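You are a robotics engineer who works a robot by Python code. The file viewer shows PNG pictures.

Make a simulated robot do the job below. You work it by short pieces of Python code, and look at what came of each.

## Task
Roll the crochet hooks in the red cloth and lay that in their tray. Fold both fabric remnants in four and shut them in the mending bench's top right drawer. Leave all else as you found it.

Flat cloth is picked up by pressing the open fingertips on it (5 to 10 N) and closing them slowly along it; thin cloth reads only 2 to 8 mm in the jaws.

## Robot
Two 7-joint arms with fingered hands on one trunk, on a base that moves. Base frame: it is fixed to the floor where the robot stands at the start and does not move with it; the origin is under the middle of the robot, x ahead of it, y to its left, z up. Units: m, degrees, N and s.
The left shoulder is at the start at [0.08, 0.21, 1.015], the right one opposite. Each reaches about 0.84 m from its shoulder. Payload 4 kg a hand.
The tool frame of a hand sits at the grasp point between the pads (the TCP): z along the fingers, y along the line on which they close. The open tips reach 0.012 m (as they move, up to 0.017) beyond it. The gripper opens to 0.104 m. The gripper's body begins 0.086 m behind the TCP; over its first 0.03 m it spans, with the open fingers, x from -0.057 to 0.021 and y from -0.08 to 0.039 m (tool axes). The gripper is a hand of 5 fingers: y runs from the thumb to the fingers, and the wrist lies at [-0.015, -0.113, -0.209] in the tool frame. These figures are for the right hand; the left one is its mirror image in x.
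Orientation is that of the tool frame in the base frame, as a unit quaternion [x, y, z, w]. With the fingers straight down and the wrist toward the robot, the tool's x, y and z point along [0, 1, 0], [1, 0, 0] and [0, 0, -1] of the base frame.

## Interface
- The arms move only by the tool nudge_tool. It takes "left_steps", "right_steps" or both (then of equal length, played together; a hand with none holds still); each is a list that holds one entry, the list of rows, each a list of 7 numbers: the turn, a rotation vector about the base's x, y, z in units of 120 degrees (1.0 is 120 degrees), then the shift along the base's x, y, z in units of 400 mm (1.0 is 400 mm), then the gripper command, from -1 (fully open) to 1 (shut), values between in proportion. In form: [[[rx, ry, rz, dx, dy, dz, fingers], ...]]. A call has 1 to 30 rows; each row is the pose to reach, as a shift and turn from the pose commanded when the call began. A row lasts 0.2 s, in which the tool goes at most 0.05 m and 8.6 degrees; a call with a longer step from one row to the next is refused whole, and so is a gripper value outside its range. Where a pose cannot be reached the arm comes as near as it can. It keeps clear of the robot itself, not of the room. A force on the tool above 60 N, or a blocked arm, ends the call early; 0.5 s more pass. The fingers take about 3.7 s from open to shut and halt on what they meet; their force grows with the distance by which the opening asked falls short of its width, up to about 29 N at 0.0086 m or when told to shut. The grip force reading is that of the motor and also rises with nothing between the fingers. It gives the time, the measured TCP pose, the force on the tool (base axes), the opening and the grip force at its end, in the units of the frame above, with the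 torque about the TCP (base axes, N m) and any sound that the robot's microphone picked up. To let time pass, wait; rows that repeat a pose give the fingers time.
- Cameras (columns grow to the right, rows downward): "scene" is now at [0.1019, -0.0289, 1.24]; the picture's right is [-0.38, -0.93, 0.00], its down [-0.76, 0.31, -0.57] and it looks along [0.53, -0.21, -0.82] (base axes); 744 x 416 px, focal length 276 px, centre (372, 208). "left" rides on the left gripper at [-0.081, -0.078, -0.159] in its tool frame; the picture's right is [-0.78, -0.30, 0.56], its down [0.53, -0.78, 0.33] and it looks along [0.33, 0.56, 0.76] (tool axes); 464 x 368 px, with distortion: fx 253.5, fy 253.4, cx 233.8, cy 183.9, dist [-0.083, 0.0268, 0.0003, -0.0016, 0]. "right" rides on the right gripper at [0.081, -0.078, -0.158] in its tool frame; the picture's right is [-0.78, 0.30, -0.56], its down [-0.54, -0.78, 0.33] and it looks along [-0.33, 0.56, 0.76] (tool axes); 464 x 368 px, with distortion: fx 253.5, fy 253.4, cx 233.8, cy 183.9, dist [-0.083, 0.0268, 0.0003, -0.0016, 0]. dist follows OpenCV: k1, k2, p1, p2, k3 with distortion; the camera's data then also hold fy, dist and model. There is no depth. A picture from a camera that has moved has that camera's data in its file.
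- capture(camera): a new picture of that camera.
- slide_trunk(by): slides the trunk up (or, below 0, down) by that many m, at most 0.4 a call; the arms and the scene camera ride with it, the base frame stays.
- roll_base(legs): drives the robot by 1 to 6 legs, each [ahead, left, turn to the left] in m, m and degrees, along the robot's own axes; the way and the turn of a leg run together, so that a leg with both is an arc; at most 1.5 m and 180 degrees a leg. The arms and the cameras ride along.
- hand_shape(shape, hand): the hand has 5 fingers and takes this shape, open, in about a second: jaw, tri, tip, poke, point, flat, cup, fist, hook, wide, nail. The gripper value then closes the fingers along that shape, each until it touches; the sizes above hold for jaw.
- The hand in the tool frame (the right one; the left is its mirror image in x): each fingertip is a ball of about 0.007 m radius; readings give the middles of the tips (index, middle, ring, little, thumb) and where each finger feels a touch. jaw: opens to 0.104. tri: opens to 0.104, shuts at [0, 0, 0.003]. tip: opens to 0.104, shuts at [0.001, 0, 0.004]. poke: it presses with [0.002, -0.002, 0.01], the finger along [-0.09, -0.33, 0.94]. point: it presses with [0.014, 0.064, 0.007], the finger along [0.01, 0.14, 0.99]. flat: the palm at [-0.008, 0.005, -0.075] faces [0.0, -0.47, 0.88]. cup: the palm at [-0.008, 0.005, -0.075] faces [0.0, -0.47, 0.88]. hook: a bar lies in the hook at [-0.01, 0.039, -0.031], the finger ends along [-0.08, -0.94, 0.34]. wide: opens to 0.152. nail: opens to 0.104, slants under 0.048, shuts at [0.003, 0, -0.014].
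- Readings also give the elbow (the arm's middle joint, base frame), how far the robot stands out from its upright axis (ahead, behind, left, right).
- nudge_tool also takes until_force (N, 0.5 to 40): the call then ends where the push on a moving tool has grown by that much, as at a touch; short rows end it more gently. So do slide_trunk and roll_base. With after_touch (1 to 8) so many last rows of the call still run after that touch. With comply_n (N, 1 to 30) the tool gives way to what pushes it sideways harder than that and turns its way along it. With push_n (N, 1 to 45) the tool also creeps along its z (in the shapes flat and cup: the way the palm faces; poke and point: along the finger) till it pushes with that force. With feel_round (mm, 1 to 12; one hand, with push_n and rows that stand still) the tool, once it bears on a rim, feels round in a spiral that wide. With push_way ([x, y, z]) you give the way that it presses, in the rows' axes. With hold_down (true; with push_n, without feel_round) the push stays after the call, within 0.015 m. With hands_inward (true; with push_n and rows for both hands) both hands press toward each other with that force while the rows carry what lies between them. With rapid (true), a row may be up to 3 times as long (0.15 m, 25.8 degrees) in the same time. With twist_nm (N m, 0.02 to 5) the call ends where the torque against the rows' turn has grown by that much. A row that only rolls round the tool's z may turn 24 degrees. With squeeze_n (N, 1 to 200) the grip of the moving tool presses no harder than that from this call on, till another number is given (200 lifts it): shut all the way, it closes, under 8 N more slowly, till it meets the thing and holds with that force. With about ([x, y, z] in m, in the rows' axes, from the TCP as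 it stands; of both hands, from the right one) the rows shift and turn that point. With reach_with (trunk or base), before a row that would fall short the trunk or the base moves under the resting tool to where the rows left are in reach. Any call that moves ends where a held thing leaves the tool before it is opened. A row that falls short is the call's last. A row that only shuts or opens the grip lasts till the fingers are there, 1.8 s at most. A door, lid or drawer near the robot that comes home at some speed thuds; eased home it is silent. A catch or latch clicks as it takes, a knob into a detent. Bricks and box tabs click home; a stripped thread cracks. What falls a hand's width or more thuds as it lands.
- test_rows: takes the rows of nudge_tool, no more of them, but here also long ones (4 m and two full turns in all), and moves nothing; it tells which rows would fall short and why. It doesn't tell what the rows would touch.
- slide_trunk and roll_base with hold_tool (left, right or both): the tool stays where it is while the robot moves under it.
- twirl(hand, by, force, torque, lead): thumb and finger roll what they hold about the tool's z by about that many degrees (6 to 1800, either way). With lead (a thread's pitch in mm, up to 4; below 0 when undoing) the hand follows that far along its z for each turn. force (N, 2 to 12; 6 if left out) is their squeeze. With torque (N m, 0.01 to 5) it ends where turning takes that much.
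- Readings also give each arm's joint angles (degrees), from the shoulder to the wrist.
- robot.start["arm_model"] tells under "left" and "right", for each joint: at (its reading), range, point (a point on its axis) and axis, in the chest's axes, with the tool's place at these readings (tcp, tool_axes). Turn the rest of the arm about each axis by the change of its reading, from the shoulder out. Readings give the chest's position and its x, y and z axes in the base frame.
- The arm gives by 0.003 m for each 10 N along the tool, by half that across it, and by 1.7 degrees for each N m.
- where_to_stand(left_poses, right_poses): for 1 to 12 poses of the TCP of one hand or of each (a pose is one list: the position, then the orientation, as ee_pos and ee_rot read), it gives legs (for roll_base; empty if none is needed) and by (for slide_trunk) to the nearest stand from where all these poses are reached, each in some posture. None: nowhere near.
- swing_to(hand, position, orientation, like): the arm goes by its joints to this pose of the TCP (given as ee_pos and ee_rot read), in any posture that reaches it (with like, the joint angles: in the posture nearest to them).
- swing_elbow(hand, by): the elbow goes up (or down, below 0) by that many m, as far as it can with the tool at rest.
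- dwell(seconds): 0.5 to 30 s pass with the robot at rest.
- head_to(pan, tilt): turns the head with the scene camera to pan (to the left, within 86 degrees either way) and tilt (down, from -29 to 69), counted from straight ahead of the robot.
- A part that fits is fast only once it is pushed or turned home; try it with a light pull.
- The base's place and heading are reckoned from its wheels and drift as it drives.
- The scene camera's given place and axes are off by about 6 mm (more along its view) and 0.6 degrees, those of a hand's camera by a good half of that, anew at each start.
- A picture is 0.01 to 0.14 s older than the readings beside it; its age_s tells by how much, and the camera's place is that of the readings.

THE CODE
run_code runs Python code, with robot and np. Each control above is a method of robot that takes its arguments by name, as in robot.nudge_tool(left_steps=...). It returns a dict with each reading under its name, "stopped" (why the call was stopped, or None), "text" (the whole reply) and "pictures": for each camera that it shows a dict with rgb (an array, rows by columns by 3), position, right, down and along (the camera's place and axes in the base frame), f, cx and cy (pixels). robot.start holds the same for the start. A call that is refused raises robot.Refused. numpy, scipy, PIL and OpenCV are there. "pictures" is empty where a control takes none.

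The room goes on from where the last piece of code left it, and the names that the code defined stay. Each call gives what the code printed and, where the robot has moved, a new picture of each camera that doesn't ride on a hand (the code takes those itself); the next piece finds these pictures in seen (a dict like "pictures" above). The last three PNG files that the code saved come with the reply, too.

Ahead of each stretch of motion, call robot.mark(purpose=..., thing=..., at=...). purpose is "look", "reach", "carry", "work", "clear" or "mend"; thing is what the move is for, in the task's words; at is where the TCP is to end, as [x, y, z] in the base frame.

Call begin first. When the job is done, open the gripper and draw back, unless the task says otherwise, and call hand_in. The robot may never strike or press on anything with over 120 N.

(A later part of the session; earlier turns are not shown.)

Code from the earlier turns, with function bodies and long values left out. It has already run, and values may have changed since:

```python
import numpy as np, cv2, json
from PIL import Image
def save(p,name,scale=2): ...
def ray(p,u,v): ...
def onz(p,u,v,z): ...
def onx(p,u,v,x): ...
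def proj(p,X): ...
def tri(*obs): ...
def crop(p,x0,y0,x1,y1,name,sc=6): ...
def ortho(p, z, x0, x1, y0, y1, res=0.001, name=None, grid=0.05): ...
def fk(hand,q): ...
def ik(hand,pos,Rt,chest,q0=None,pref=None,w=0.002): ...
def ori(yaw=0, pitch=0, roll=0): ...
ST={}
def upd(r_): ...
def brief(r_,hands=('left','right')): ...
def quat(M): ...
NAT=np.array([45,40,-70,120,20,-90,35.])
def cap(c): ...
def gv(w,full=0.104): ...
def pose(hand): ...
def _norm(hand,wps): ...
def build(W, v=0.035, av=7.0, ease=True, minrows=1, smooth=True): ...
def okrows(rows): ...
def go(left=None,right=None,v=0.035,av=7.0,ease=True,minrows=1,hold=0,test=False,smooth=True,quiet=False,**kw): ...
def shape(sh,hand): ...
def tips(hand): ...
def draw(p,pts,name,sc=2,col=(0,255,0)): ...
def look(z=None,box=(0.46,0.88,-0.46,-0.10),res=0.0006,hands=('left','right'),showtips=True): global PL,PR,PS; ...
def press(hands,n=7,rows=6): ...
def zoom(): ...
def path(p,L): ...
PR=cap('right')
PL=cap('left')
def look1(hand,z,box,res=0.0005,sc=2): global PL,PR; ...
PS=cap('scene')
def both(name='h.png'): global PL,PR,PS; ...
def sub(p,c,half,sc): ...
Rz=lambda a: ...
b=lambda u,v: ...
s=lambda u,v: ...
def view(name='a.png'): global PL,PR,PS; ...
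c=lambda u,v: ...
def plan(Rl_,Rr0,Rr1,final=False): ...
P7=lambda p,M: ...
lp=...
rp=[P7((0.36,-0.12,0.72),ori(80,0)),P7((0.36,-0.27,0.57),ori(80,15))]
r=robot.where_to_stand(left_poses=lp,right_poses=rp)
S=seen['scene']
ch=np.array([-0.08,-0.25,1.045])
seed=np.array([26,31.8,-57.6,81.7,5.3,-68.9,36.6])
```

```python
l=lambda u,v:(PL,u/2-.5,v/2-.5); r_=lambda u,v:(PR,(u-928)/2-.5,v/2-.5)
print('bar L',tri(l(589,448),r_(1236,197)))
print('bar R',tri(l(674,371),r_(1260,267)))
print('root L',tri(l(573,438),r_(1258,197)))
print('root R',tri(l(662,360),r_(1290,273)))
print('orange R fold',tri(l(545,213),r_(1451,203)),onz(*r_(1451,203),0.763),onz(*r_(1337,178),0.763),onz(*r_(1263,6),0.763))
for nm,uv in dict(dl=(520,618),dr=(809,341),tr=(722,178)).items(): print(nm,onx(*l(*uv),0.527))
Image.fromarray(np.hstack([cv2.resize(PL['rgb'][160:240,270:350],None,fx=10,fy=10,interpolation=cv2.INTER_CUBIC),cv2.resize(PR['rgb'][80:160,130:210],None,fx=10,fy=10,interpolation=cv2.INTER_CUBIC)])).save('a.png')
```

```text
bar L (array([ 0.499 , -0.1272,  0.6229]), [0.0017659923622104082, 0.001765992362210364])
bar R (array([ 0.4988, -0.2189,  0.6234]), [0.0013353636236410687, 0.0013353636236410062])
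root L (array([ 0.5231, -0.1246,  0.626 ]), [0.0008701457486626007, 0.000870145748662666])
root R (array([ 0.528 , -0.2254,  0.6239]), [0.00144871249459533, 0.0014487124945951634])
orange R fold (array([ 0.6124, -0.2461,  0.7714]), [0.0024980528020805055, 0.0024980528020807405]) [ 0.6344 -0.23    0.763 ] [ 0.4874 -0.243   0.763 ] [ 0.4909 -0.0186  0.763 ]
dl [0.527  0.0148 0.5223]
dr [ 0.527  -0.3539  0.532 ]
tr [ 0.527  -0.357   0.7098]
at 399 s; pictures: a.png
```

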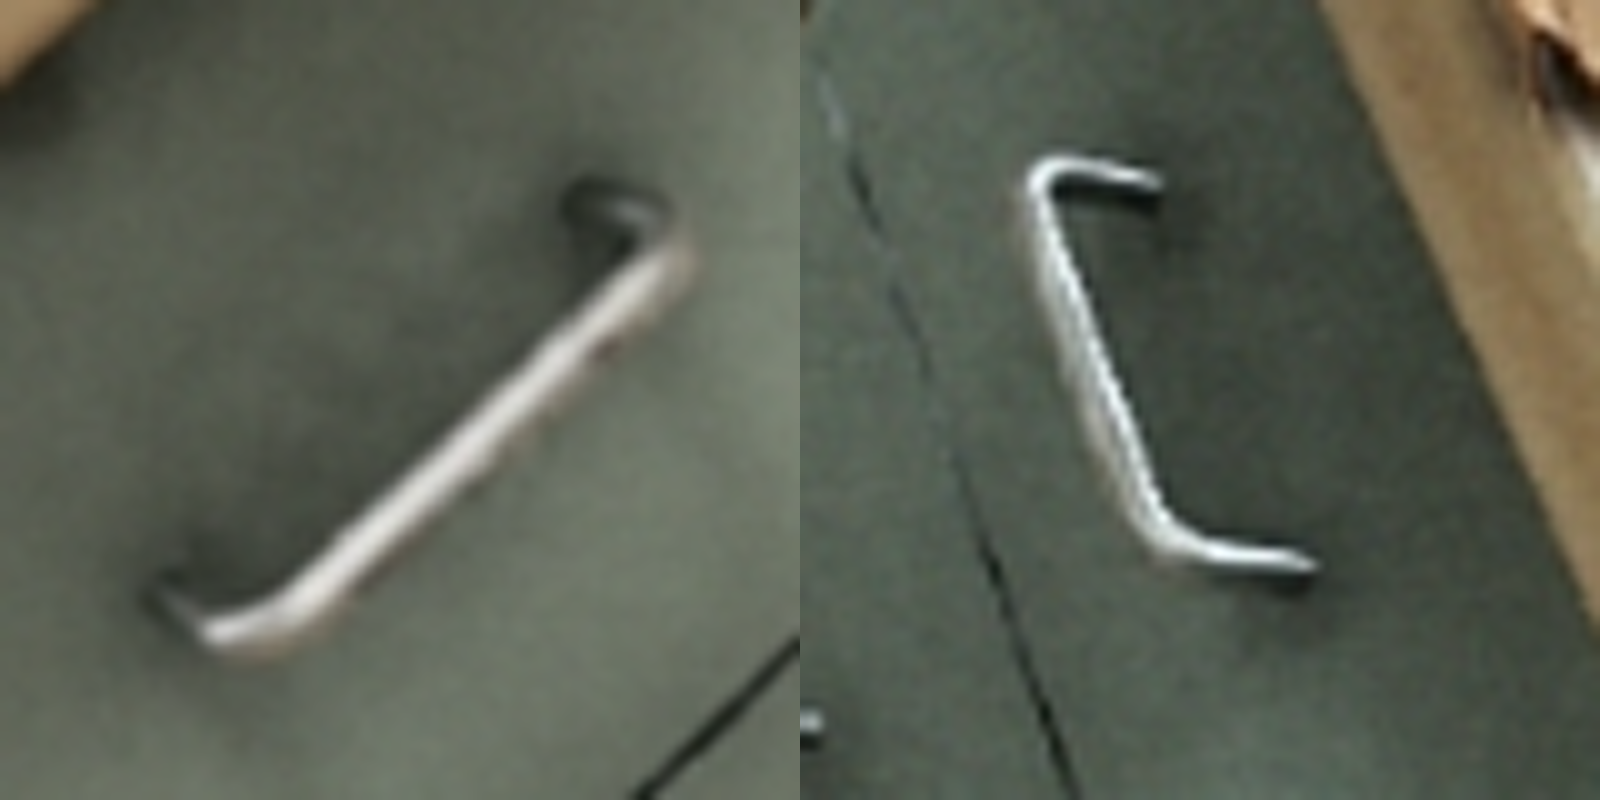

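```python
Rh=ori(-15,72)
t=go(left=[((0.42,-0.16,0.64),Rh,gv(0.04)),((0.504,-0.173,0.623),Rh,None),((0.21,-0.173,0.623),Rh,None)],test=True,v=0.04)
ch=np.array(ST['chest position']); q0=np.array(ST['left_joint angles'])
q1,e,ea,pts=ik('left',np.array([0.40,-0.16,0.645]),Rh,ch,np.array([25,-12,-30,70,-17,45,11.]))
print(np.round(q1),e)
for s_ in np.linspace(0,1,7):
    p,Rm,pts=fk('left',q0+(q1-q0)*s_); print(np.round(p+ch,2),np.round(pts[3]+ch,2),np.round(pts[5]+ch,2))
```

```text
left hand would fall short: row 5, 24, 25, 26, 27 (row 5: joint 3 at its end (1 is at the shoulder); short by 0.021 m and 4.0 degrees; another posture of the arm reaches the last pose; with reach_with the robot looks for a place from which the rows are in reach)
left fingertips at the last pose, as now bent (base frame): [[0.221, -0.175, 0.641], [0.168, -0.153, 0.633], [0.165, -0.134, 0.632], [0.161, -0.122, 0.634], [0.208, -0.172, 0.6]]
[ 26. -11. -28.  65. -18.  54.  10.] 1.2200048627289e-06
[ 0.33 -0.07  0.76] [-0.05  0.24  0.96] [0.14 0.03 0.86]
[ 0.44 -0.08  0.87] [0.   0.22 0.89] [0.21 0.   0.87]
[ 0.49 -0.08  0.96] [0.04 0.16 0.83] [ 0.27 -0.02  0.87]
[ 0.51 -0.06  0.98] [0.05 0.1  0.78] [ 0.31 -0.04  0.85]
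[ 0.51 -0.06  0.93] [0.03 0.03 0.76] [ 0.32 -0.05  0.79]
[ 0.49 -0.1   0.81] [-0.02 -0.03  0.75] [ 0.28 -0.07  0.7 ]
[ 0.4  -0.16  0.65] [-0.08 -0.06  0.76] [ 0.18 -0.08  0.6 ]
at 399 s; pictures: scene
```

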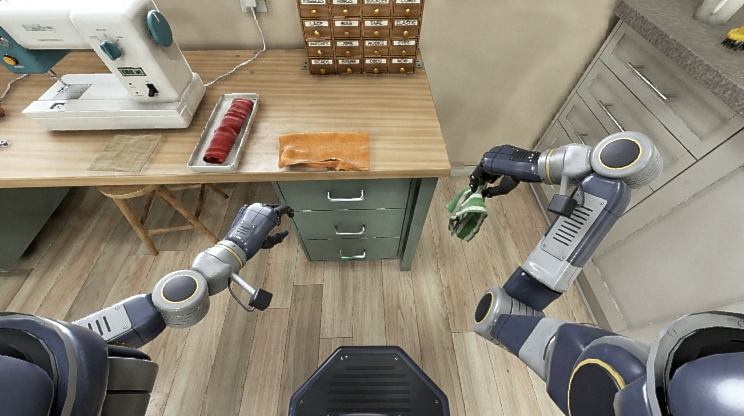

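```python
robot.mark(purpose='reach',thing='top right drawer handle',at=[0.504,-0.173,0.623])
brief(robot.swing_elbow(hand='left',by=-0.19),('left',))
t=go(left=[((0.42,-0.16,0.64),Rh,gv(0.04)),((0.504,-0.173,0.623),Rh,None),((0.21,-0.173,0.623),Rh,None)],test=True,v=0.04)
```

```text
t 400.0 stopped None {}
  left pos [ 0.3298 -0.0687  0.7603] F [0.1, -0.2, -0.1] w 0.0299 gf 0.1 q [105.1, 60.9, -133.5, 125.2, 149.7, 15.4, -105.7] elb [-0.093, 0.216, 0.912]
  extra {'left hand out of reach, approached as far as the arm can': 'row 1'}
left hand would fall short: row 5, 24, 25, 26, 27 (row 5: joint 3 at its end (1 is at the shoulder); short by 0.021 m and 4.0 degrees; another posture of the arm reaches the last pose; with reach_with the robot looks for a place from which the rows are in reach)
left fingertips at the last pose, as now bent (base frame): [[0.221, -0.176, 0.641], [0.168, -0.153, 0.633], [0.165, -0.135, 0.633], [0.161, -0.122, 0.634], [0.207, -0.172, 0.601]]
at 400 s; pictures: scene
```

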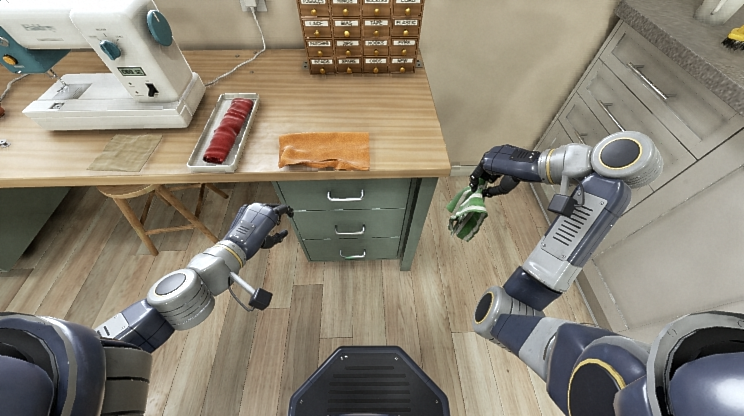

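```python
for yaw,pit,roll in [(-30,60,0),(-35,50,0),(-25,50,0),(-40,60,0),(-30,72,0),(-20,60,-20)]:
    Rh=ori(yaw,pit,roll)
    print('==',yaw,pit,roll)
    rows=build({'left':[((0.42,-0.13,0.66),Rh,gv(0.04)),((0.504,-0.173,0.623),Rh,None),((0.20,-0.173,0.623),Rh,None)]},0.04,7,False,1,False)['left']
    t=robot.test_rows(left_steps=[[[float(x) for x in r] for r in rows]]); print(len(rows),t['text'].split('\n')[0][:230])
```

```text
== -30 60 0
14 left hand would fall short: row 11, 12, 13, 14 (row 11: joint 3 at its end (1 is at the shoulder); short by 0.025 m and 0.0 degrees; another posture of the arm reaches the last pose; with reach_with the robot looks for a place fro
== -35 50 0
14 every row is in reach
== -25 50 0
14 left hand would fall short: row 11, 12, 13, 14 (row 11: joint 3 at its end (1 is at the shoulder); short by 0.032 m and 0.0 degrees; another posture of the arm reaches the last pose; with reach_with the robot looks for a place fro
== -40 60 0
15 left hand would fall short: row 13, 14, 15 (row 13: joint 3 at its end (1 is at the shoulder); short by 0.037 m and 0.0 degrees; another posture of the arm reaches the last pose; with reach_with the robot looks for a place from wh
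== -30 72 0
16 left hand would fall short: row 13, 14, 15, 16 (row 13: joint 3 at its end (1 is at the shoulder); short by 0.015 m and 0.0 degrees; another posture of the arm reaches the last pose; with reach_with the robot looks for a place fro
== -20 60 -20
15 left hand would fall short: row 12, 13, 14, 15 (row 12: joint 3 at its end (1 is at the shoulder); short by 0.006 m and 0.0 degrees; another posture of the arm reaches the last pose; with reach_with the robot looks for a place fro
at 400 s; pictures: scene
```

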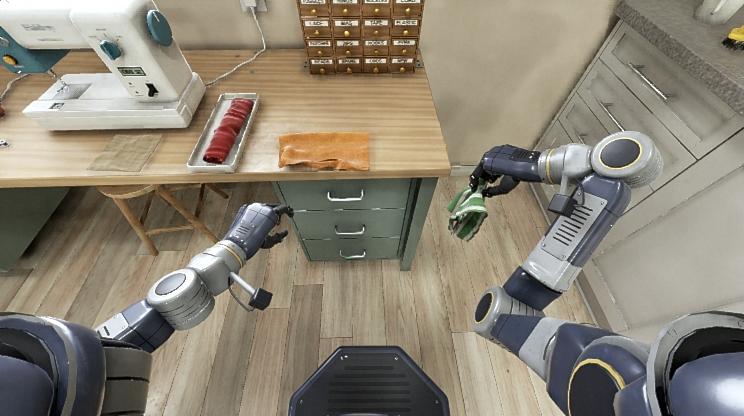

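```python
Rh=ori(-15,70)
L=[((0.40,-0.105,0.70),ori(-25,50),gv(0.036)),((0.455,-0.16,0.636),ori(-20,66),gv(0.04))]
t=go(left=L,test=True,v=0.03)
if t['text'].startswith('every row'):
    go(left=L,v=0.03)
    t=go(left=[((0.504,-0.173,0.623),Rh,None),((0.21,-0.173,0.623),Rh,None)],test=True,v=0.04)
    PL=cap('left'); save(PL,'l.png',2)
```

```text
every row is in reach
left fingertips at the last pose, as now bent (base frame): [[0.468, -0.164, 0.653], [0.416, -0.137, 0.651], [0.415, -0.118, 0.651], [0.412, -0.105, 0.653], [0.45, -0.158, 0.614]]
t 403.0 stopped None {}
  left pos [ 0.4569 -0.1595  0.6353] F [0.3, -0.8, 1.4] w 0.0408 gf 0.0 q [60.0, 28.5, -117.3, 61.7, 55.5, 53.8, -19.1] elb [0.052, 0.1, 0.787]
  extra {"left joints allow a turn about the tool's z of": [310.0, -170.0]}
left hand would fall short: row 14, 15, 16, 17 (row 14: joint 3 at its end (1 is at the shoulder); short by 0.03 m and 0.0 degrees; another posture of the arm reaches the last pose; with reach_with the robot looks for a place from which the rows are in reach)
left fingertips at the last pose, as now bent (base frame): [[0.222, -0.177, 0.647], [0.166, -0.153, 0.636], [0.164, -0.135, 0.635], [0.16, -0.123, 0.637], [0.203, -0.172, 0.596]]
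at 403 s; pictures: scene, l.png
```

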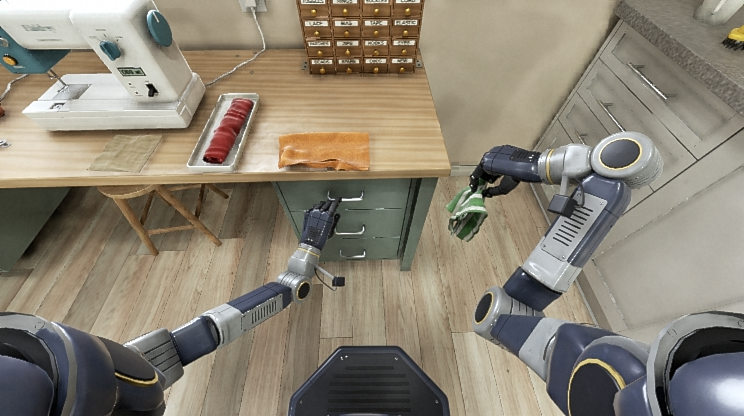

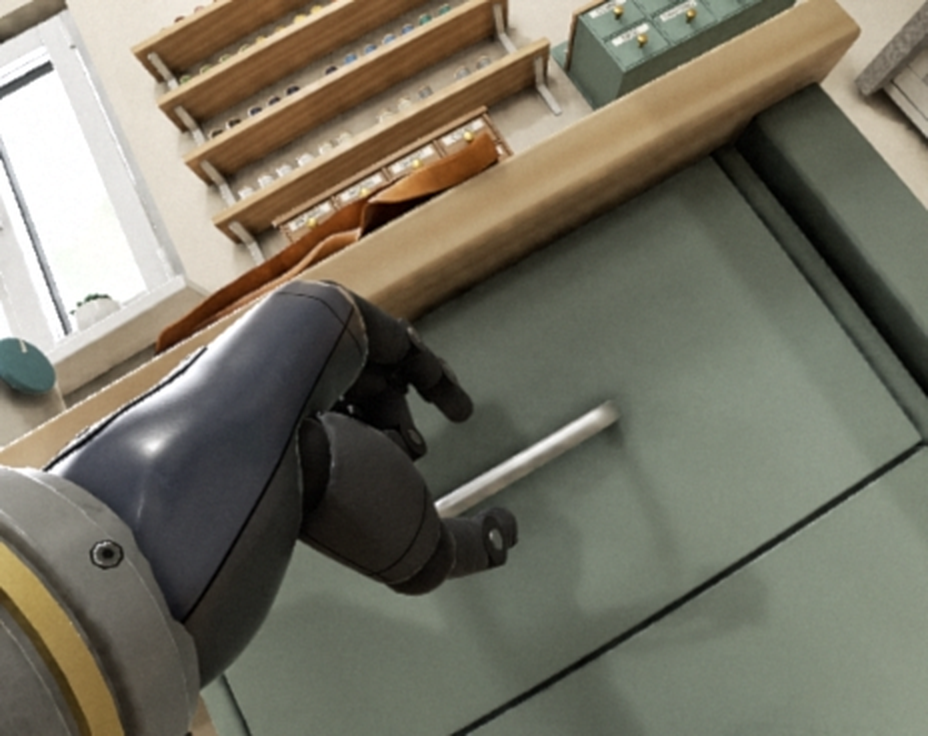

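```python
ch=np.array(ST['chest position']); q0=np.array(ST['left_joint angles']); p0,R0_=pose('left')
for tgt in (p0,np.array([0.44,-0.165,0.63])):
  for seed in ([30,-5,-35,62,-17,42,11],[60,-3,-70,62,-5,45,5],[45,5,-65,62,10,45,0]):
    q1,e,ea,pts=ik('left',tgt,R0_,ch,np.array(seed,float),w=0.01)
    print(np.round(q1),round(e,4),np.round(pts[3],3))
    print('   ',[tuple(np.round(fk('left',q0+(q1-q0)*s_)[0]+ch,3)) for s_ in (0,.25,.5,.75,1)])
print(tri((PL,610/2-.5,412/2-.5),(PS,363,199)))
o,d=ray(PL,530/2-.5,458/2-.5); X=o+d*(0.497-o[0])/d[0]; print(X)
```

```text
[ 30.  -1. -34.  61. -22.  45.  19.] 0.0 [-0.031 -0.041  0.747]
    [(np.float64(0.457), np.float64(-0.162), np.float64(0.638)), (np.float64(0.478), np.float64(-0.196), np.float64(0.696)), (np.float64(0.486), np.float64(-0.203), np.float64(0.717)), (np.float64(0.481), np.float64(-0.189), np.float64(0.695)), (np.float64(0.457), np.float64(-0.16), np.float64(0.635))]
[ 60.  -2. -63.  61. -25.  45.  20.] 0.0004 [-0.031 -0.049  0.747]
    [(np.float64(0.457), np.float64(-0.162), np.float64(0.638)), (np.float64(0.466), np.float64(-0.182), np.float64(0.675)), (np.float64(0.47), np.float64(-0.185), np.float64(0.688)), (np.float64(0.469), np.float64(-0.176), np.float64(0.675)), (np.float64(0.457), np.float64(-0.16), np.float64(0.635))]
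[ 50.  -2. -54.  61. -23.  45.  19.] 0.0004 [-0.031 -0.045  0.747]
    [(np.float64(0.457), np.float64(-0.162), np.float64(0.638)), (np.float64(0.47), np.float64(-0.187), np.float64(0.682)), (np.float64(0.476), np.float64(-0.19), np.float64(0.697)), (np.float64(0.473), np.float64(-0.18), np.float64(0.682)), (np.float64(0.457), np.float64(-0.16), np.float64(0.635))]
[ 30.  -4. -33.  63. -24.  46.  18.] 0.0001 [-0.045 -0.05   0.748]
    [(np.float64(0.457), np.float64(-0.162), np.float64(0.638)), (np.float64(0.476), np.float64(-0.2), np.float64(0.699)), (np.float64(0.48), np.float64(-0.207), np.float64(0.719)), (np.float64(0.471), np.float64(-0.194), np.float64(0.695)), (np.float64(0.44), np.float64(-0.165), np.float64(0.63))]
[ 55.  -6. -53.  62. -32.  48.  22.] 0.0004 [-0.045 -0.068  0.749]
    [(np.float64(0.457), np.float64(-0.162), np.float64(0.638)), (np.float64(0.467), np.float64(-0.187), np.float64(0.685)), (np.float64(0.469), np.float64(-0.191), np.float64(0.701)), (np.float64(0.463), np.float64(-0.181), np.float64(0.683)), (np.float64(0.44), np.float64(-0.165), np.float64(0.63))]
[ 45.  -5. -45.  62. -27.  47.  20.] 0.0004 [-0.045 -0.058  0.749]
    [(np.float64(0.457), np.float64(-0.162), np.float64(0.638)), (np.float64(0.471), np.float64(-0.192), np.float64(0.69)), (np.float64(0.474), np.float64(-0.197), np.float64(0.708)), (np.float64(0.466), np.float64(-0.186), np.float64(0.687)), (np.float64(0.44), np.float64(-0.165), np.float64(0.63))]
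(array([ 0.5028, -0.221 ,  0.6251]), [0.0008660626549400828, 0.0008660626549400953])
[ 0.497  -0.1789  0.6258]
at 403 s; pictures: none, as the robot has not moved
```

```python
BAR=np.array([0.498,-0.176,0.625])
def hp(d,yaw,pit):
    M=ori(yaw,pit); return (BAR+[-d,0,0]+0.007*M[:,2],M,None)
for yaw,p1 in [(-15,50),(-15,42),(-10,35),(-15,35),(-20,45)]:
    W=[hp(0,yaw,66),hp(0.08,yaw,64),hp(0.2,yaw,p1+4),hp(0.30,yaw,p1)]
    rows=build({'left':W},0.03,7,False,1,False)['left']
    t=robot.test_rows(left_steps=[[[float(x) for x in r] for r in rows]]); print(yaw,p1,len(rows),t['text'].split('\n')[0][:150])
```

```text
-15 50 12 every row is in reach
-15 42 12 every row is in reach
-10 35 12 every row is in reach
-15 35 12 every row is in reach
-20 45 12 left hand would fall short: row 7, 8, 9, 10, 11, 12 (row 7: joint 3 at its end (1 is at the shoulder); short by 0.009 m and 1.0 degrees; another postu
at 403 s; pictures: scene
```

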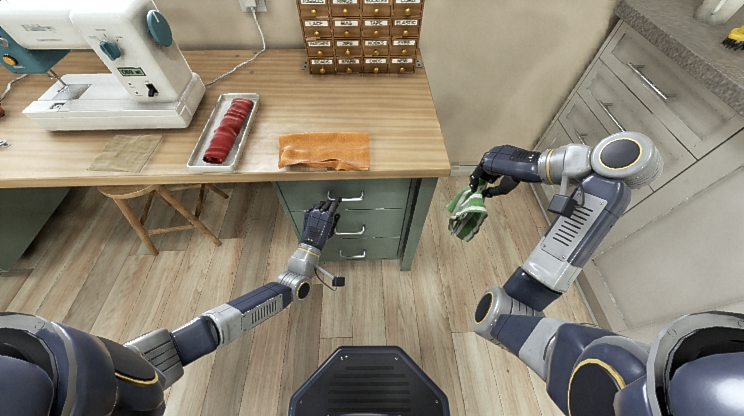

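```python
robot.mark(purpose='reach',thing='top right drawer handle',at=[0.504,-0.176,0.622])
w=hp(0,-10,66)
go(left=[(w[0]-0.02*w[1][:,2],w[1],gv(0.034)),w],v=0.012)
PL=cap('left'); save(PL,'l.png',2)
for yaw,p1 in [(-10,66),(-10,55),(-10,45)]:
    W=[hp(0.08,yaw,66),hp(0.2,yaw,min(66,p1+4)),hp(0.30,yaw,p1)]
    rows=build({'left':W},0.02,7,False,1,False)['left']
    t=robot.test_rows(left_steps=[[[float(x) for x in r] for r in rows]]); print(yaw,p1,len(rows),t['text'].split('\n')[0][:150])
```

```text
t 404.8 stopped None {}
  left pos [ 0.5038 -0.1776  0.6221] F [-0.8, -1.4, 0.8] w 0.035 gf 0.1 q [33.0, 23.1, -89.6, 49.3, 62.2, 56.1, -26.4] elb [0.079, 0.041, 0.77]
  extra {"left joints allow a turn about the tool's z of": [320.0, -160.0]}
-10 66 15 every row is in reach
-10 55 16 every row is in reach
-10 45 16 every row is in reach
at 405 s; pictures: scene, l.png
```

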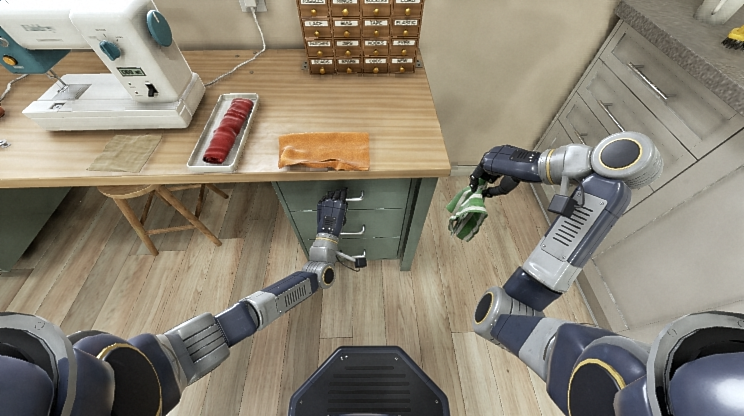

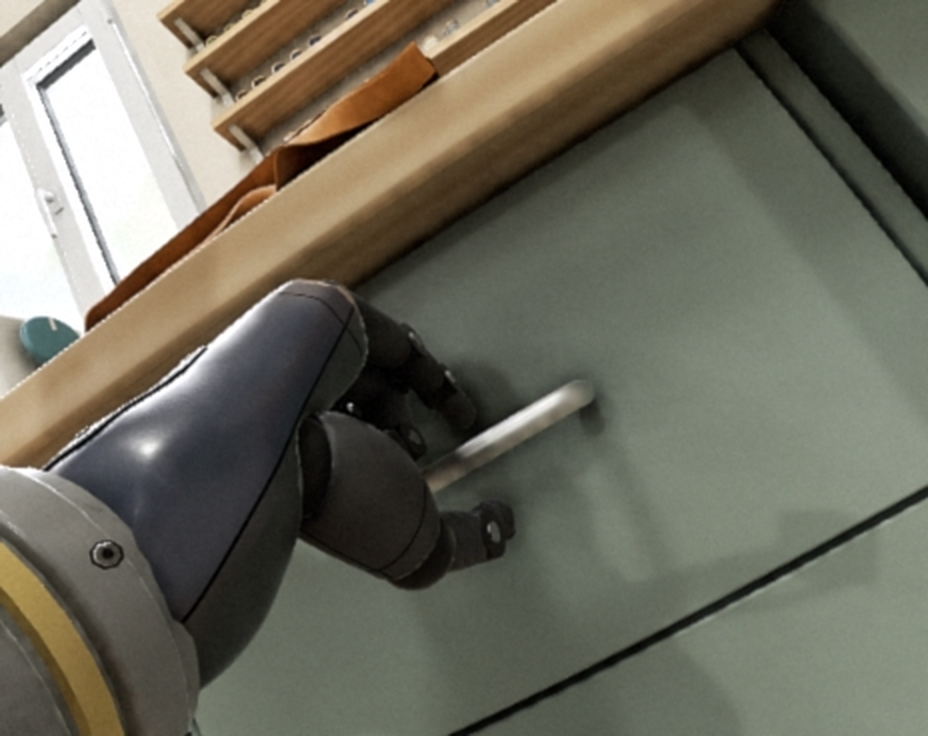

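```python
robot.mark(purpose='work',thing='top right drawer (pull open)',at=[0.21,-0.177,0.622])
r=go(left=[(None,None,1.0)],minrows=3,hold=2,squeeze_n=26)
print(r.get('left_touch'))
p0,_=pose('left')
r=go(left=[(p0+[-0.29,0,0],None,None)],v=0.016,comply_n=6,until_force=25)
print(r['text'][:600])
both()
```

```text
t 407.7 stopped None {}
  left pos [ 0.5048 -0.1773  0.6198] F [3.7, -1.4, 2.0] w 0.0048 gf 25.7 q [32.4, 23.1, -89.4, 48.8, 62.3, 56.3, -26.2] elb [0.08, 0.041, 0.77]
  extra {'left_mean force': [0.86, -1.46, 1.22], 'left_touch': [[-0.004, 0.001, -0.0031], None, None, None, [-0.0008, -0.0042, -0.0053]], 'right_mean force': [-0.33, -1.61, 0.13], "left joints allow a turn about the tool's z of": [320.0, -160.0]}
[[-0.004, 0.001, -0.0031], None, None, None, [-0.0008, -0.0042, -0.0053]]
t 414.5 stopped None {}
  left pos [ 0.3446 -0.1822  0.6203] F [9.5, -6.2, -0.7] w 0.0041 gf 26.6 q [65.7, 25.7, -147.2, 69.9, 80.4, 79.7, -43.8] elb [0.041, 0.097, 0.783]
  extra {'left_touch': [[-0.0029, 0.0012, -0.0032], None, None, None, [-0.0017, -0.0043, -0.0045]], 'left hand out of reach, approached as far as the arm can': 'row 12 (row 12: joint 3 at its end (1 is at the shoulder); short by 0.005 m and 0.0 degrees)', "left joints allow a turn about the tool's z of": [0.0, -170.0]}
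clock: 414.5
left_ee_pos: [0.3446, -0.1822, 0.6203]
left_ee_rot: [0.635, 0.547, 0.358, 0.412]
left_contact_force: [9.5, -6.2, -0.7]
left_ft_torque: [-0.05, 0.38, 0.21]
left_gripper_width: 0.0041
left_finger_force: 26.6
left_shape: tip
left_fingertips: [[-0.0029, 0.0016, 0.0017], [0.0081, -0.0025, -0.0583], [0.0252, -0.0034, -0.0661], [0.0371, -0.0051, -0.0716], [-0.0014, -0.0065, 0.0008]]
left_touch: [[-0.0029, 0.0012, -0.0032], -, -, -, [-0.0017, -0.0043, -0.0045]]
left_joint angles: [65.7, 25.7, -147.2, 69.9, 80.4, 79.7, -43.8]
left_elbow: [0.041, 0.097, 0.783]
left hand out of reach, approa
at 415 s; pictures: scene, h.png
```

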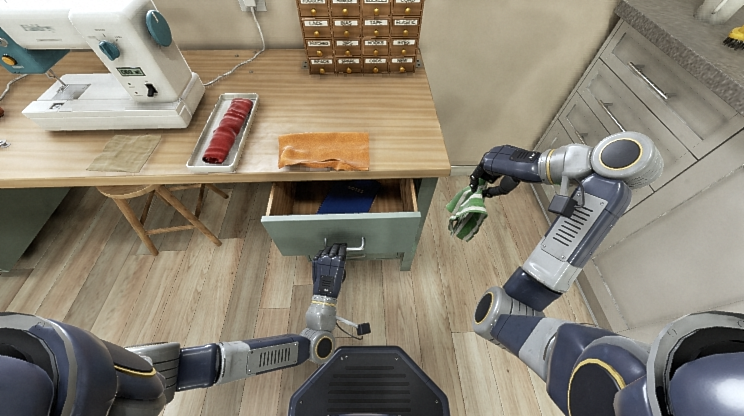

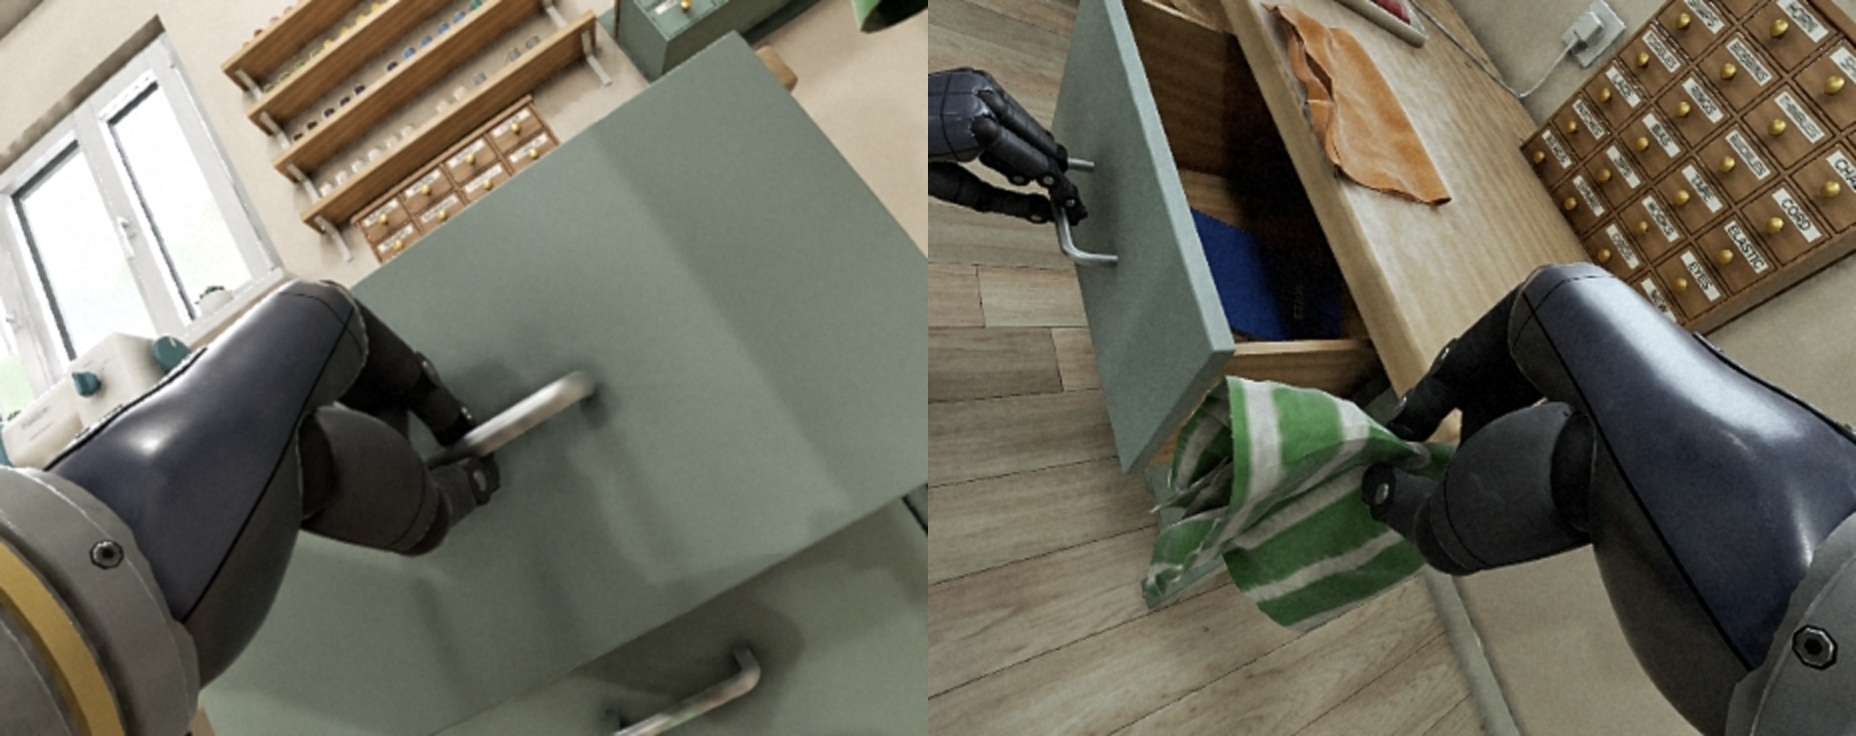

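```python
p0,R0_=pose('left'); B0=p0-0.005*R0_[:,2]
print(np.round(R0_,2))
def hp2(d,yaw,pit,roll=0):
    M=ori(yaw,pit,roll); return (B0+[-d,-d*0.025,0]+0.005*M[:,2],M,None)
for yaw,p1 in [(-10,50),(-10,40),(-20,45),(-25,50),(-30,45),(-15,35),(-35,55)]:
    W=[hp2(0.02,(yaw-10)/2,(66+p1)/2),hp2(0.06,yaw,p1+3),hp2(0.14,yaw,p1)]
    rows=build({'left':W},0.012,3,False,1,False)['left']
    t=robot.test_rows(left_steps=[[[float(x) for x in r] for r in rows]]); print(yaw,p1,len(rows),t['text'].split('\n')[0][:150])
crop(PS,250,165,440,265,'s.png',7)
```

```text
[[ 0.15  0.4   0.91]
 [ 0.99 -0.06 -0.13]
 [ 0.    0.91 -0.4 ]]
-10 50 13 left hand would fall short: row 1, 2, 3, 4, 5, 6, 7, 8, 9, 10, 11, 12, 13 (row 1: joint 3 at its end (1 is at the shoulder); short by 0.008 m and 3.0 
-10 40 15 left hand would fall short: row 1, 2, 3, 4, 5, 6, 7, 8, 9, 10, 11, 12, 13, 14, 15 (row 1: joint 3 at its end (1 is at the shoulder); short by 0.006 m 
-20 45 15 left hand would fall short: row 1, 2, 3, 4, 5, 6, 7, 8, 9, 10, 11, 12, 13, 14, 15 (row 1: joint 3 at its end (1 is at the shoulder); short by 0.006 m 
-25 50 15 left hand would fall short: row 1, 2, 3, 4, 5, 6, 7, 8, 9, 10, 11, 12, 13, 14, 15 (row 1: joint 3 at its end (1 is at the shoulder); short by 0.006 m 
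-30 45 17 left hand would fall short: row 1, 2, 3, 4, 5, 6, 7, 8, 9, 10, 11, 12, 13, 14, 15, 16, 17 (row 1: joint 3 at its end (1 is at the shoulder); short by 
-15 35 17 left hand would fall short: row 1, 2, 3, 4, 5, 6, 7, 8, 9, 10, 11, 12, 13, 14, 15, 16, 17 (row 1: joint 3 at its end (1 is at the shoulder); short by 
-35 55 16 left hand would fall short: row 1, 2, 3, 4, 5, 6, 7, 8, 9, 10, 11, 12, 13, 14, 15, 16 (row 1: joint 3 at its end (1 is at the shoulder); short by 0.00
at 415 s; pictures: scene, s.png
```

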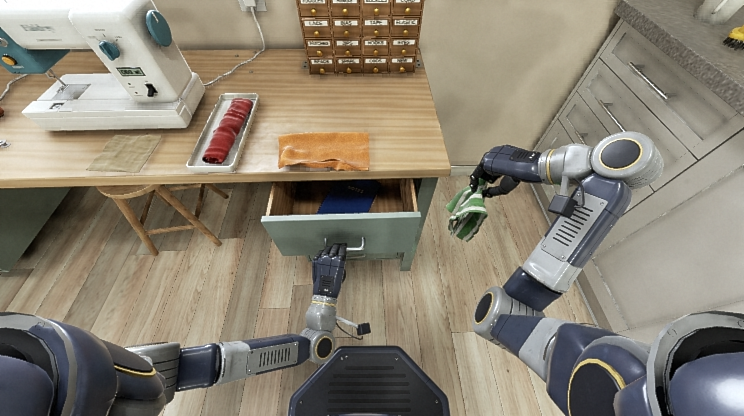

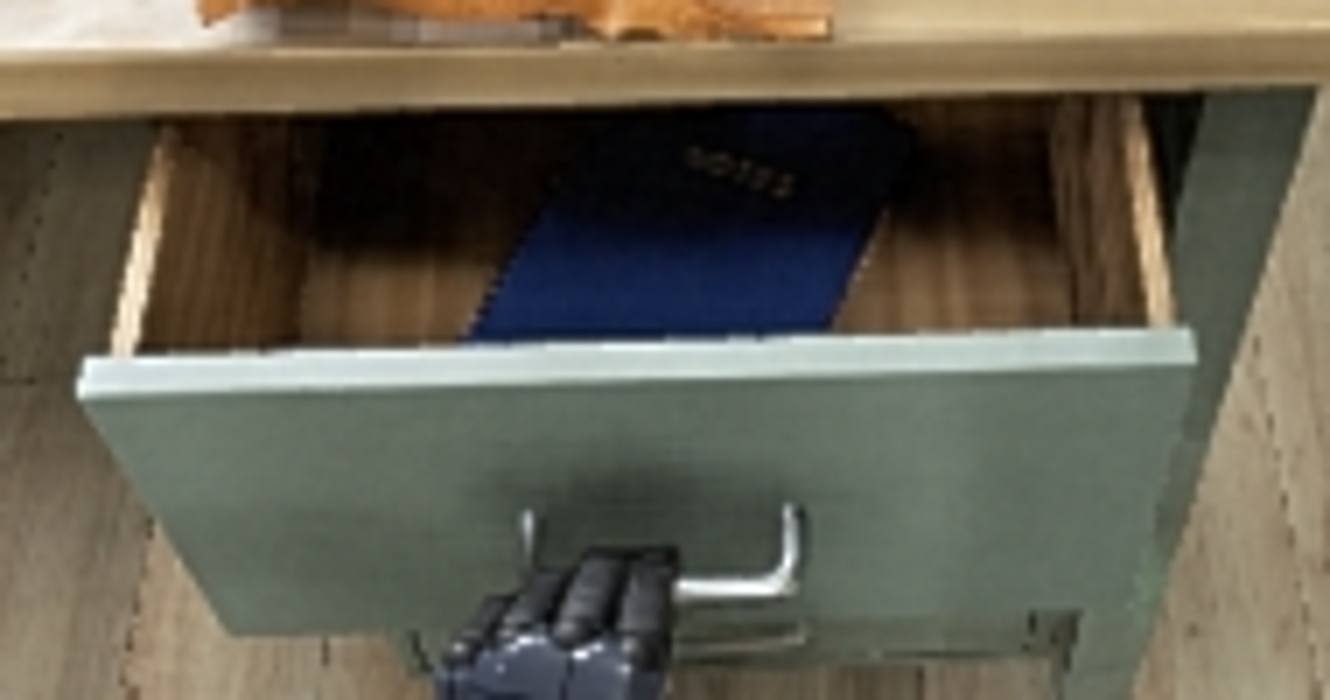

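```python
robot.mark(purpose='work',thing='top right drawer (pull open)',at=[0.175,-0.187,0.62])
r=brief(robot.roll_base(legs=[[-0.17,-0.003,0.0]],until_force=20)); print(ST['robot x, y, heading'])
both(); crop(PS,250,130,460,270,'s.png',6)
```

```text
t 418.6 stopped None {}
  left pos [ 0.1753 -0.1853  0.6202] F [8.4, -10.2, -0.6] w 0.0031 gf 26.1 q [53.8, 29.1, -145.9, 69.7, 89.6, 86.1, -44.3] elb [-0.092, 0.094, 0.793]
  right pos [ 0.2088 -0.4816  0.82  ] F [-1.3, -2.6, -1.2] w 0.0082 gf 13.8 q [15.3, 30.1, 14.8, 105.9, 45.6, -114.3, -51.3] elb [-0.044, -0.492, 0.777]
  extra {'left_touch': [[-0.0031, 0.0017, -0.003], None, None, None, [-0.0024, -0.0044, -0.0034]]}
[-0.2576, -0.2525, 0.6]
at 420 s; pictures: scene, h.png, s.png
```

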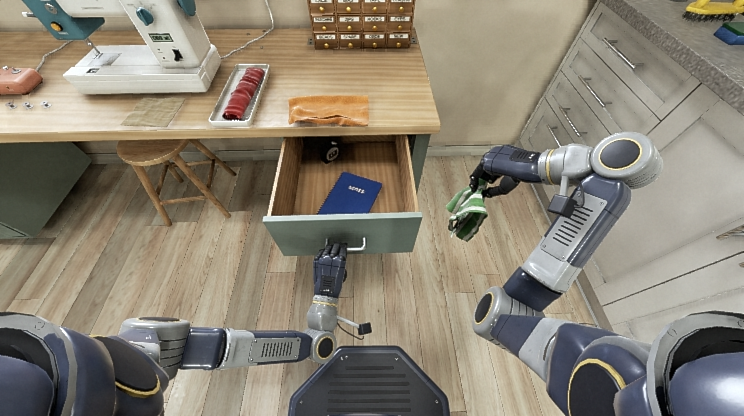

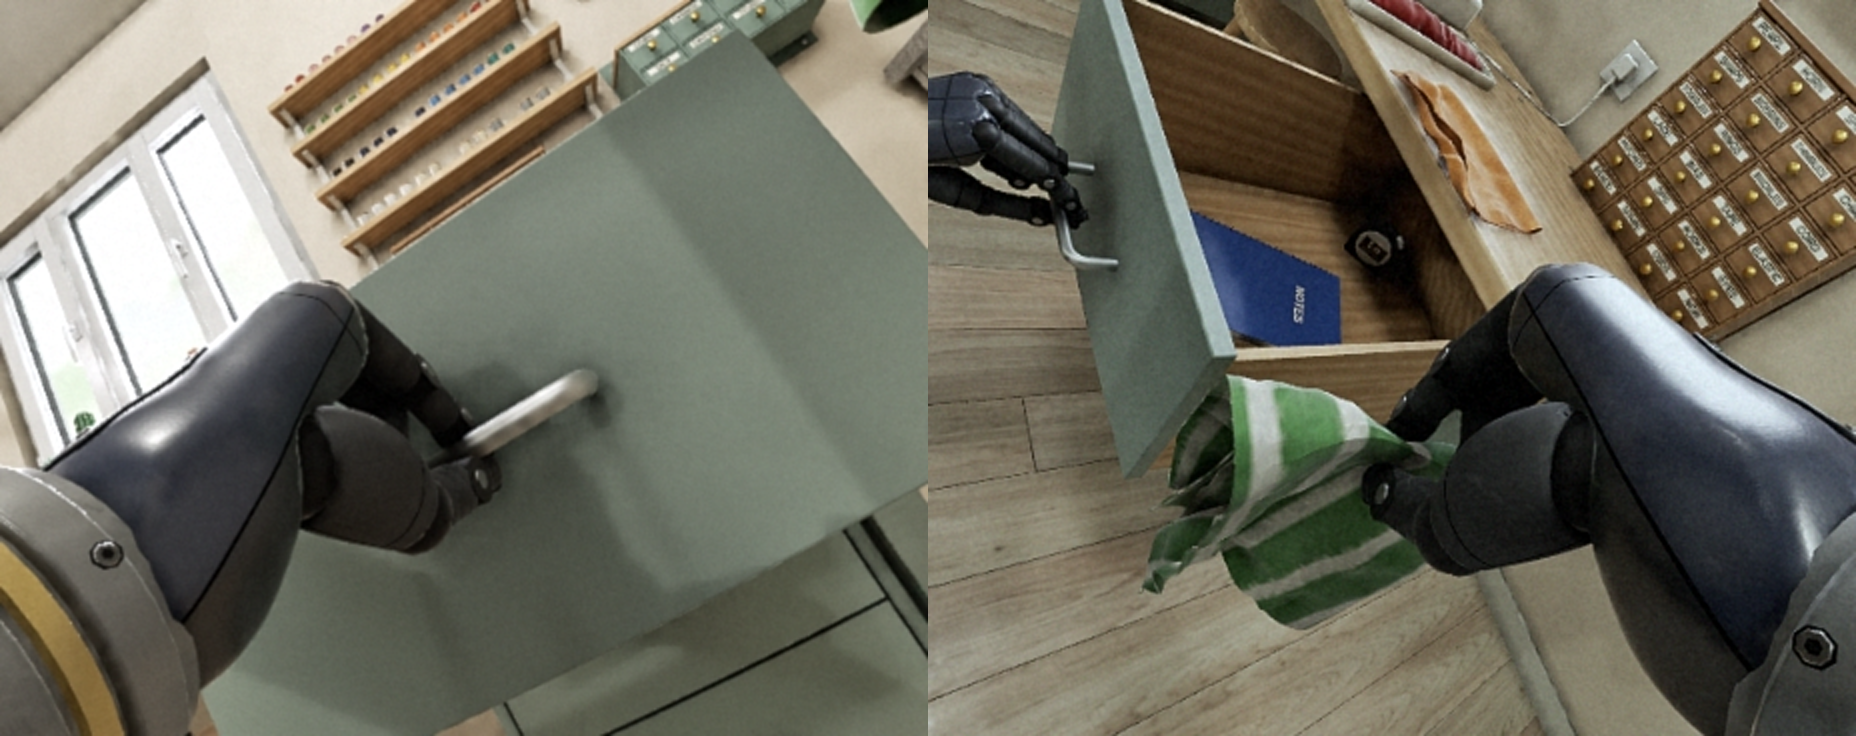

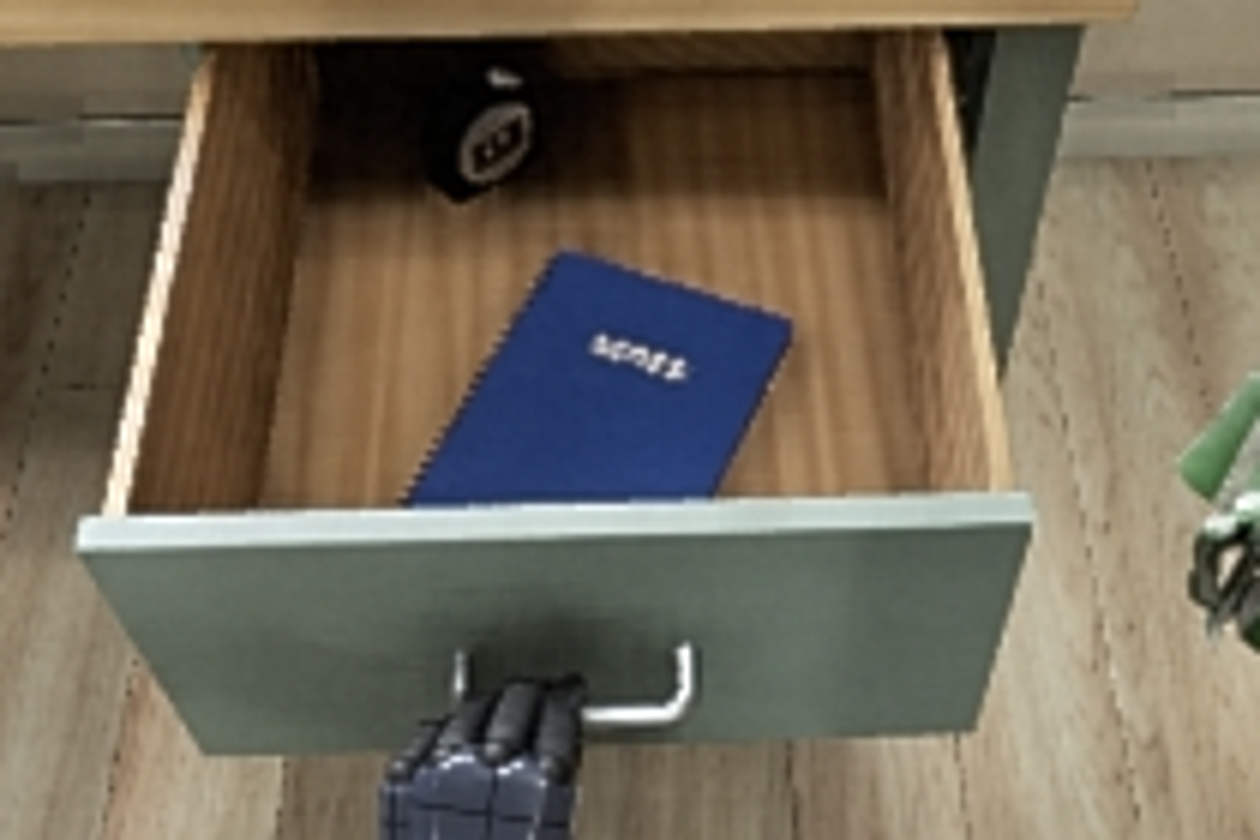

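```python
DS,DR=PS,PR
s=lambda u,v:(DS,250+u/6-.5,130+v/6-.5); r_=lambda u,v:(DR,(u-928)/2-.5,v/2-.5)
print('note far-left',tri(s(562,251),r_(1339,276)))
print('front top right inner',tri(s(1027,492),r_(1234,355)))
print('front top right outer',tri(s(1032,522),r_(1216,358)))
print('tape foot',tri(s(460,203),r_(1368,272)))
print('back floor right',onz(*s(872,70),0.545))
for z in (0.535,0.545,0.555):
    print(z,'floor L',onz(*s(258,505),z),onz(*s(305,190),z),'R',onz(*s(928,488),z),'rc',onz(*r_(1185,172),z),onz(*r_(1330,203),z))
for z in (0.68,0.69,0.70,0.71):
    print(z,'wall R in',onz(*s(992,488),z),onz(*r_(1240,349),z),onz(*r_(1440,341),z),'L in',onz(*s(125,515),z),onz(*r_(1135,2),z))
Image.fromarray(np.hstack([ortho(p,0.545,0.2,0.72,-0.42,0.06,0.0006,grid=0.05) for p in (DS,DR)])).save('o.png')
```

```text
note far-left (array([ 0.5222, -0.1426,  0.534 ]), [0.0025388116754483186, 0.0025388116754482782])
front top right inner (array([ 0.2275, -0.3684,  0.7113]), [0.004713926865301494, 0.004713926865301485])
front top right outer (array([ 0.2153, -0.3695,  0.7095]), [0.0037843336788011784, 0.0037843336788013038])
tape foot (array([ 0.6591, -0.0592,  0.4521]), [0.011591001836944238, 0.011591001836944292])
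back floor right [ 0.6735 -0.3333  0.545 ]
0.535 floor L [0.341  0.0073 0.535 ] [0.5737 0.0187 0.535 ] R [ 0.355  -0.3518  0.535 ] rc [ 0.3316 -0.0055  0.535 ] [0.5599 0.0006 0.535 ]
0.545 floor L [0.3344 0.0038 0.545 ] [0.5639 0.0151 0.545 ] R [ 0.3482 -0.3505  0.545 ] rc [ 0.3256 -0.0175  0.545 ] [ 0.5484 -0.0115  0.545 ]
0.555 floor L [0.3277 0.0003 0.555 ] [0.5541 0.0114 0.555 ] R [ 0.3414 -0.3491  0.555 ] rc [ 0.3195 -0.0294  0.555 ] [ 0.537  -0.0236  0.555 ]
0.68 wall R in [ 0.2564 -0.36    0.68  ] [ 0.2465 -0.3474  0.68  ] [ 0.4668 -0.3393  0.68  ] L in [0.2393 0.0122 0.68  ] [0.242  0.0553 0.68  ]
0.69 wall R in [ 0.2496 -0.3582  0.69  ] [ 0.2404 -0.3534  0.69  ] [ 0.4528 -0.3455  0.69  ] L in [0.2328 0.0078 0.69  ] [0.236  0.0349 0.69  ]
0.7 wall R in [ 0.2428 -0.3563  0.7   ] [ 0.2342 -0.3593  0.7   ] [ 0.4388 -0.3517  0.7   ] L in [0.2263 0.0033 0.7   ] [0.23   0.0145 0.7   ]
0.71 wall R in [ 0.236  -0.3545  0.71  ] [ 0.2281 -0.3653  0.71  ] [ 0.4247 -0.358   0.71  ] L in [ 0.2197 -0.0012  0.71  ] [ 0.224  -0.0058  0.71  ]
at 420 s; pictures: o.png
```

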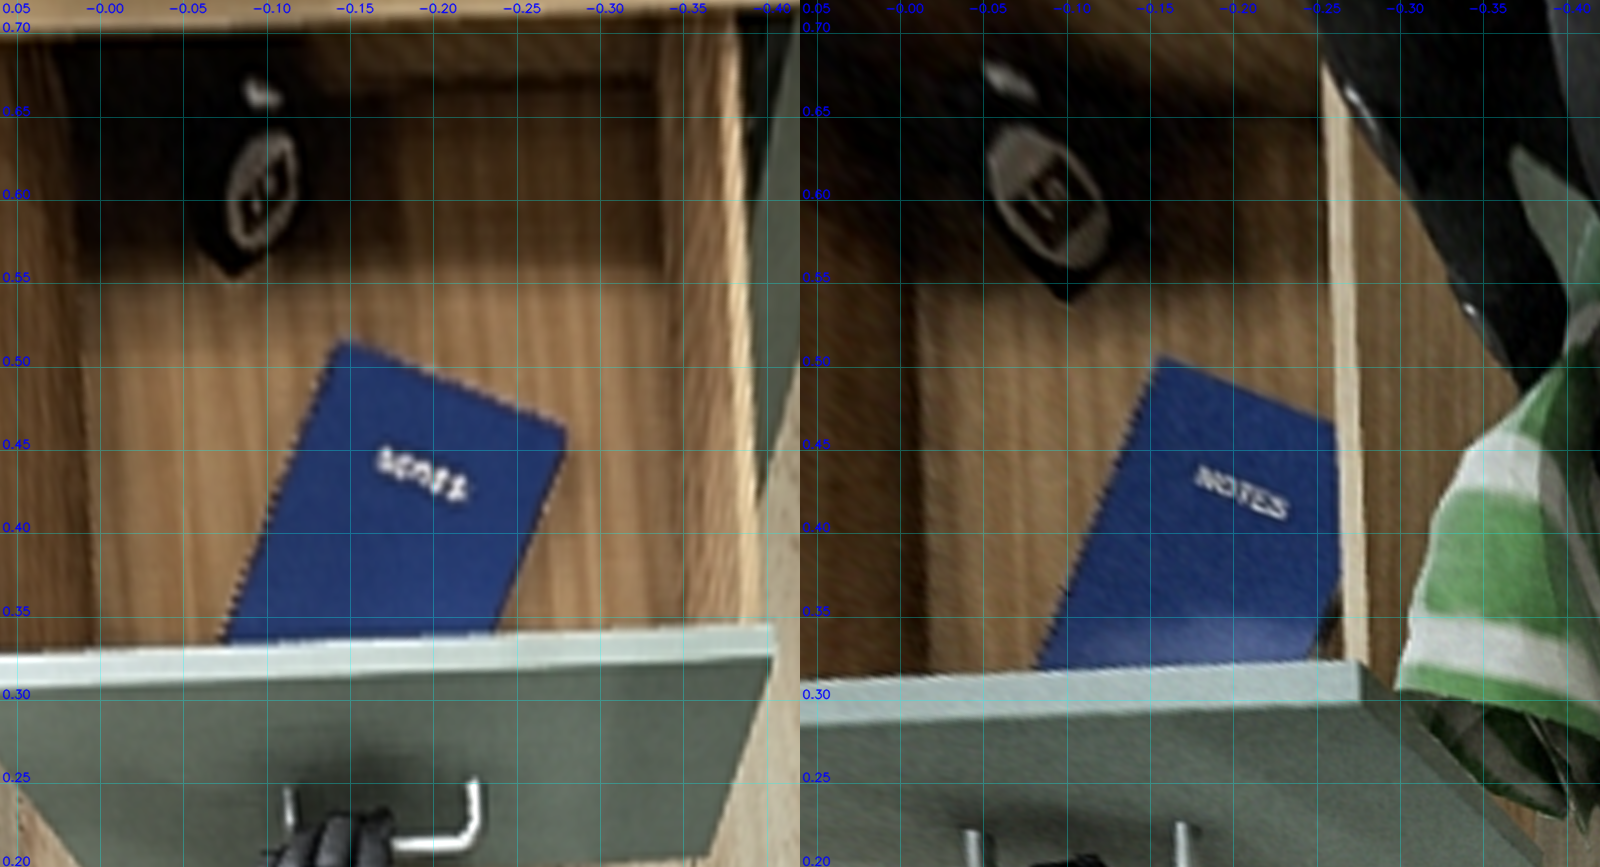

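```python
p0,R0_=pose('left')
cands={
'a':[(p0+[-0.025,0.004,0.008],ori(-12,62),None),((0.135,-0.10,0.69),ori(-28,45),None),((0.15,0.02,0.80),ori(-38,28),None),((0.20,0.12,0.88),ori(-45,20),None)],
'b':[(p0+[-0.022,0.015,0.008],ori(-20,58),None),((0.145,-0.10,0.69),ori(-35,40),None),((0.15,0.02,0.80),ori(-40,28),None),((0.20,0.12,0.88),ori(-45,20),None)]}
for k,W in cands.items():
    print(k); t=go(left=W,test=True,v=[0.012,0.03,0.035,0.035])
```

```text
a
left hand would fall short: row 2, 3, 4, 5, 6, 7, 8, 9, 10, 11, 12, 13, 14, 15, 16, 17 (row 2: joint 3 at its end (1 is at the shoulder); short by 0.011 m and 2.0 degrees; another posture of the arm reaches the last pose; with reach_with the robot looks for a place from which the rows are in reach)
left fingertips at the last pose, as now bent (base frame): [[0.2, 0.117, 0.879], [0.191, 0.141, 0.927], [0.198, 0.156, 0.933], [0.205, 0.167, 0.939], [0.195, 0.123, 0.876]]
b
left hand would fall short: row 2, 3, 4, 5, 6, 7, 8, 9, 10, 11, 12, 13, 14, 15, 16, 17 (row 2: joint 3 at its end (1 is at the shoulder); short by 0.011 m and 5.0 degrees; another posture of the arm reaches the last pose; with reach_with the robot looks for a place from which the rows are in reach)
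left fingertips at the last pose, as now bent (base frame): [[0.2, 0.117, 0.879], [0.191, 0.141, 0.927], [0.198, 0.156, 0.933], [0.205, 0.167, 0.939], [0.195, 0.123, 0.876]]
at 420 s; pictures: scene
```

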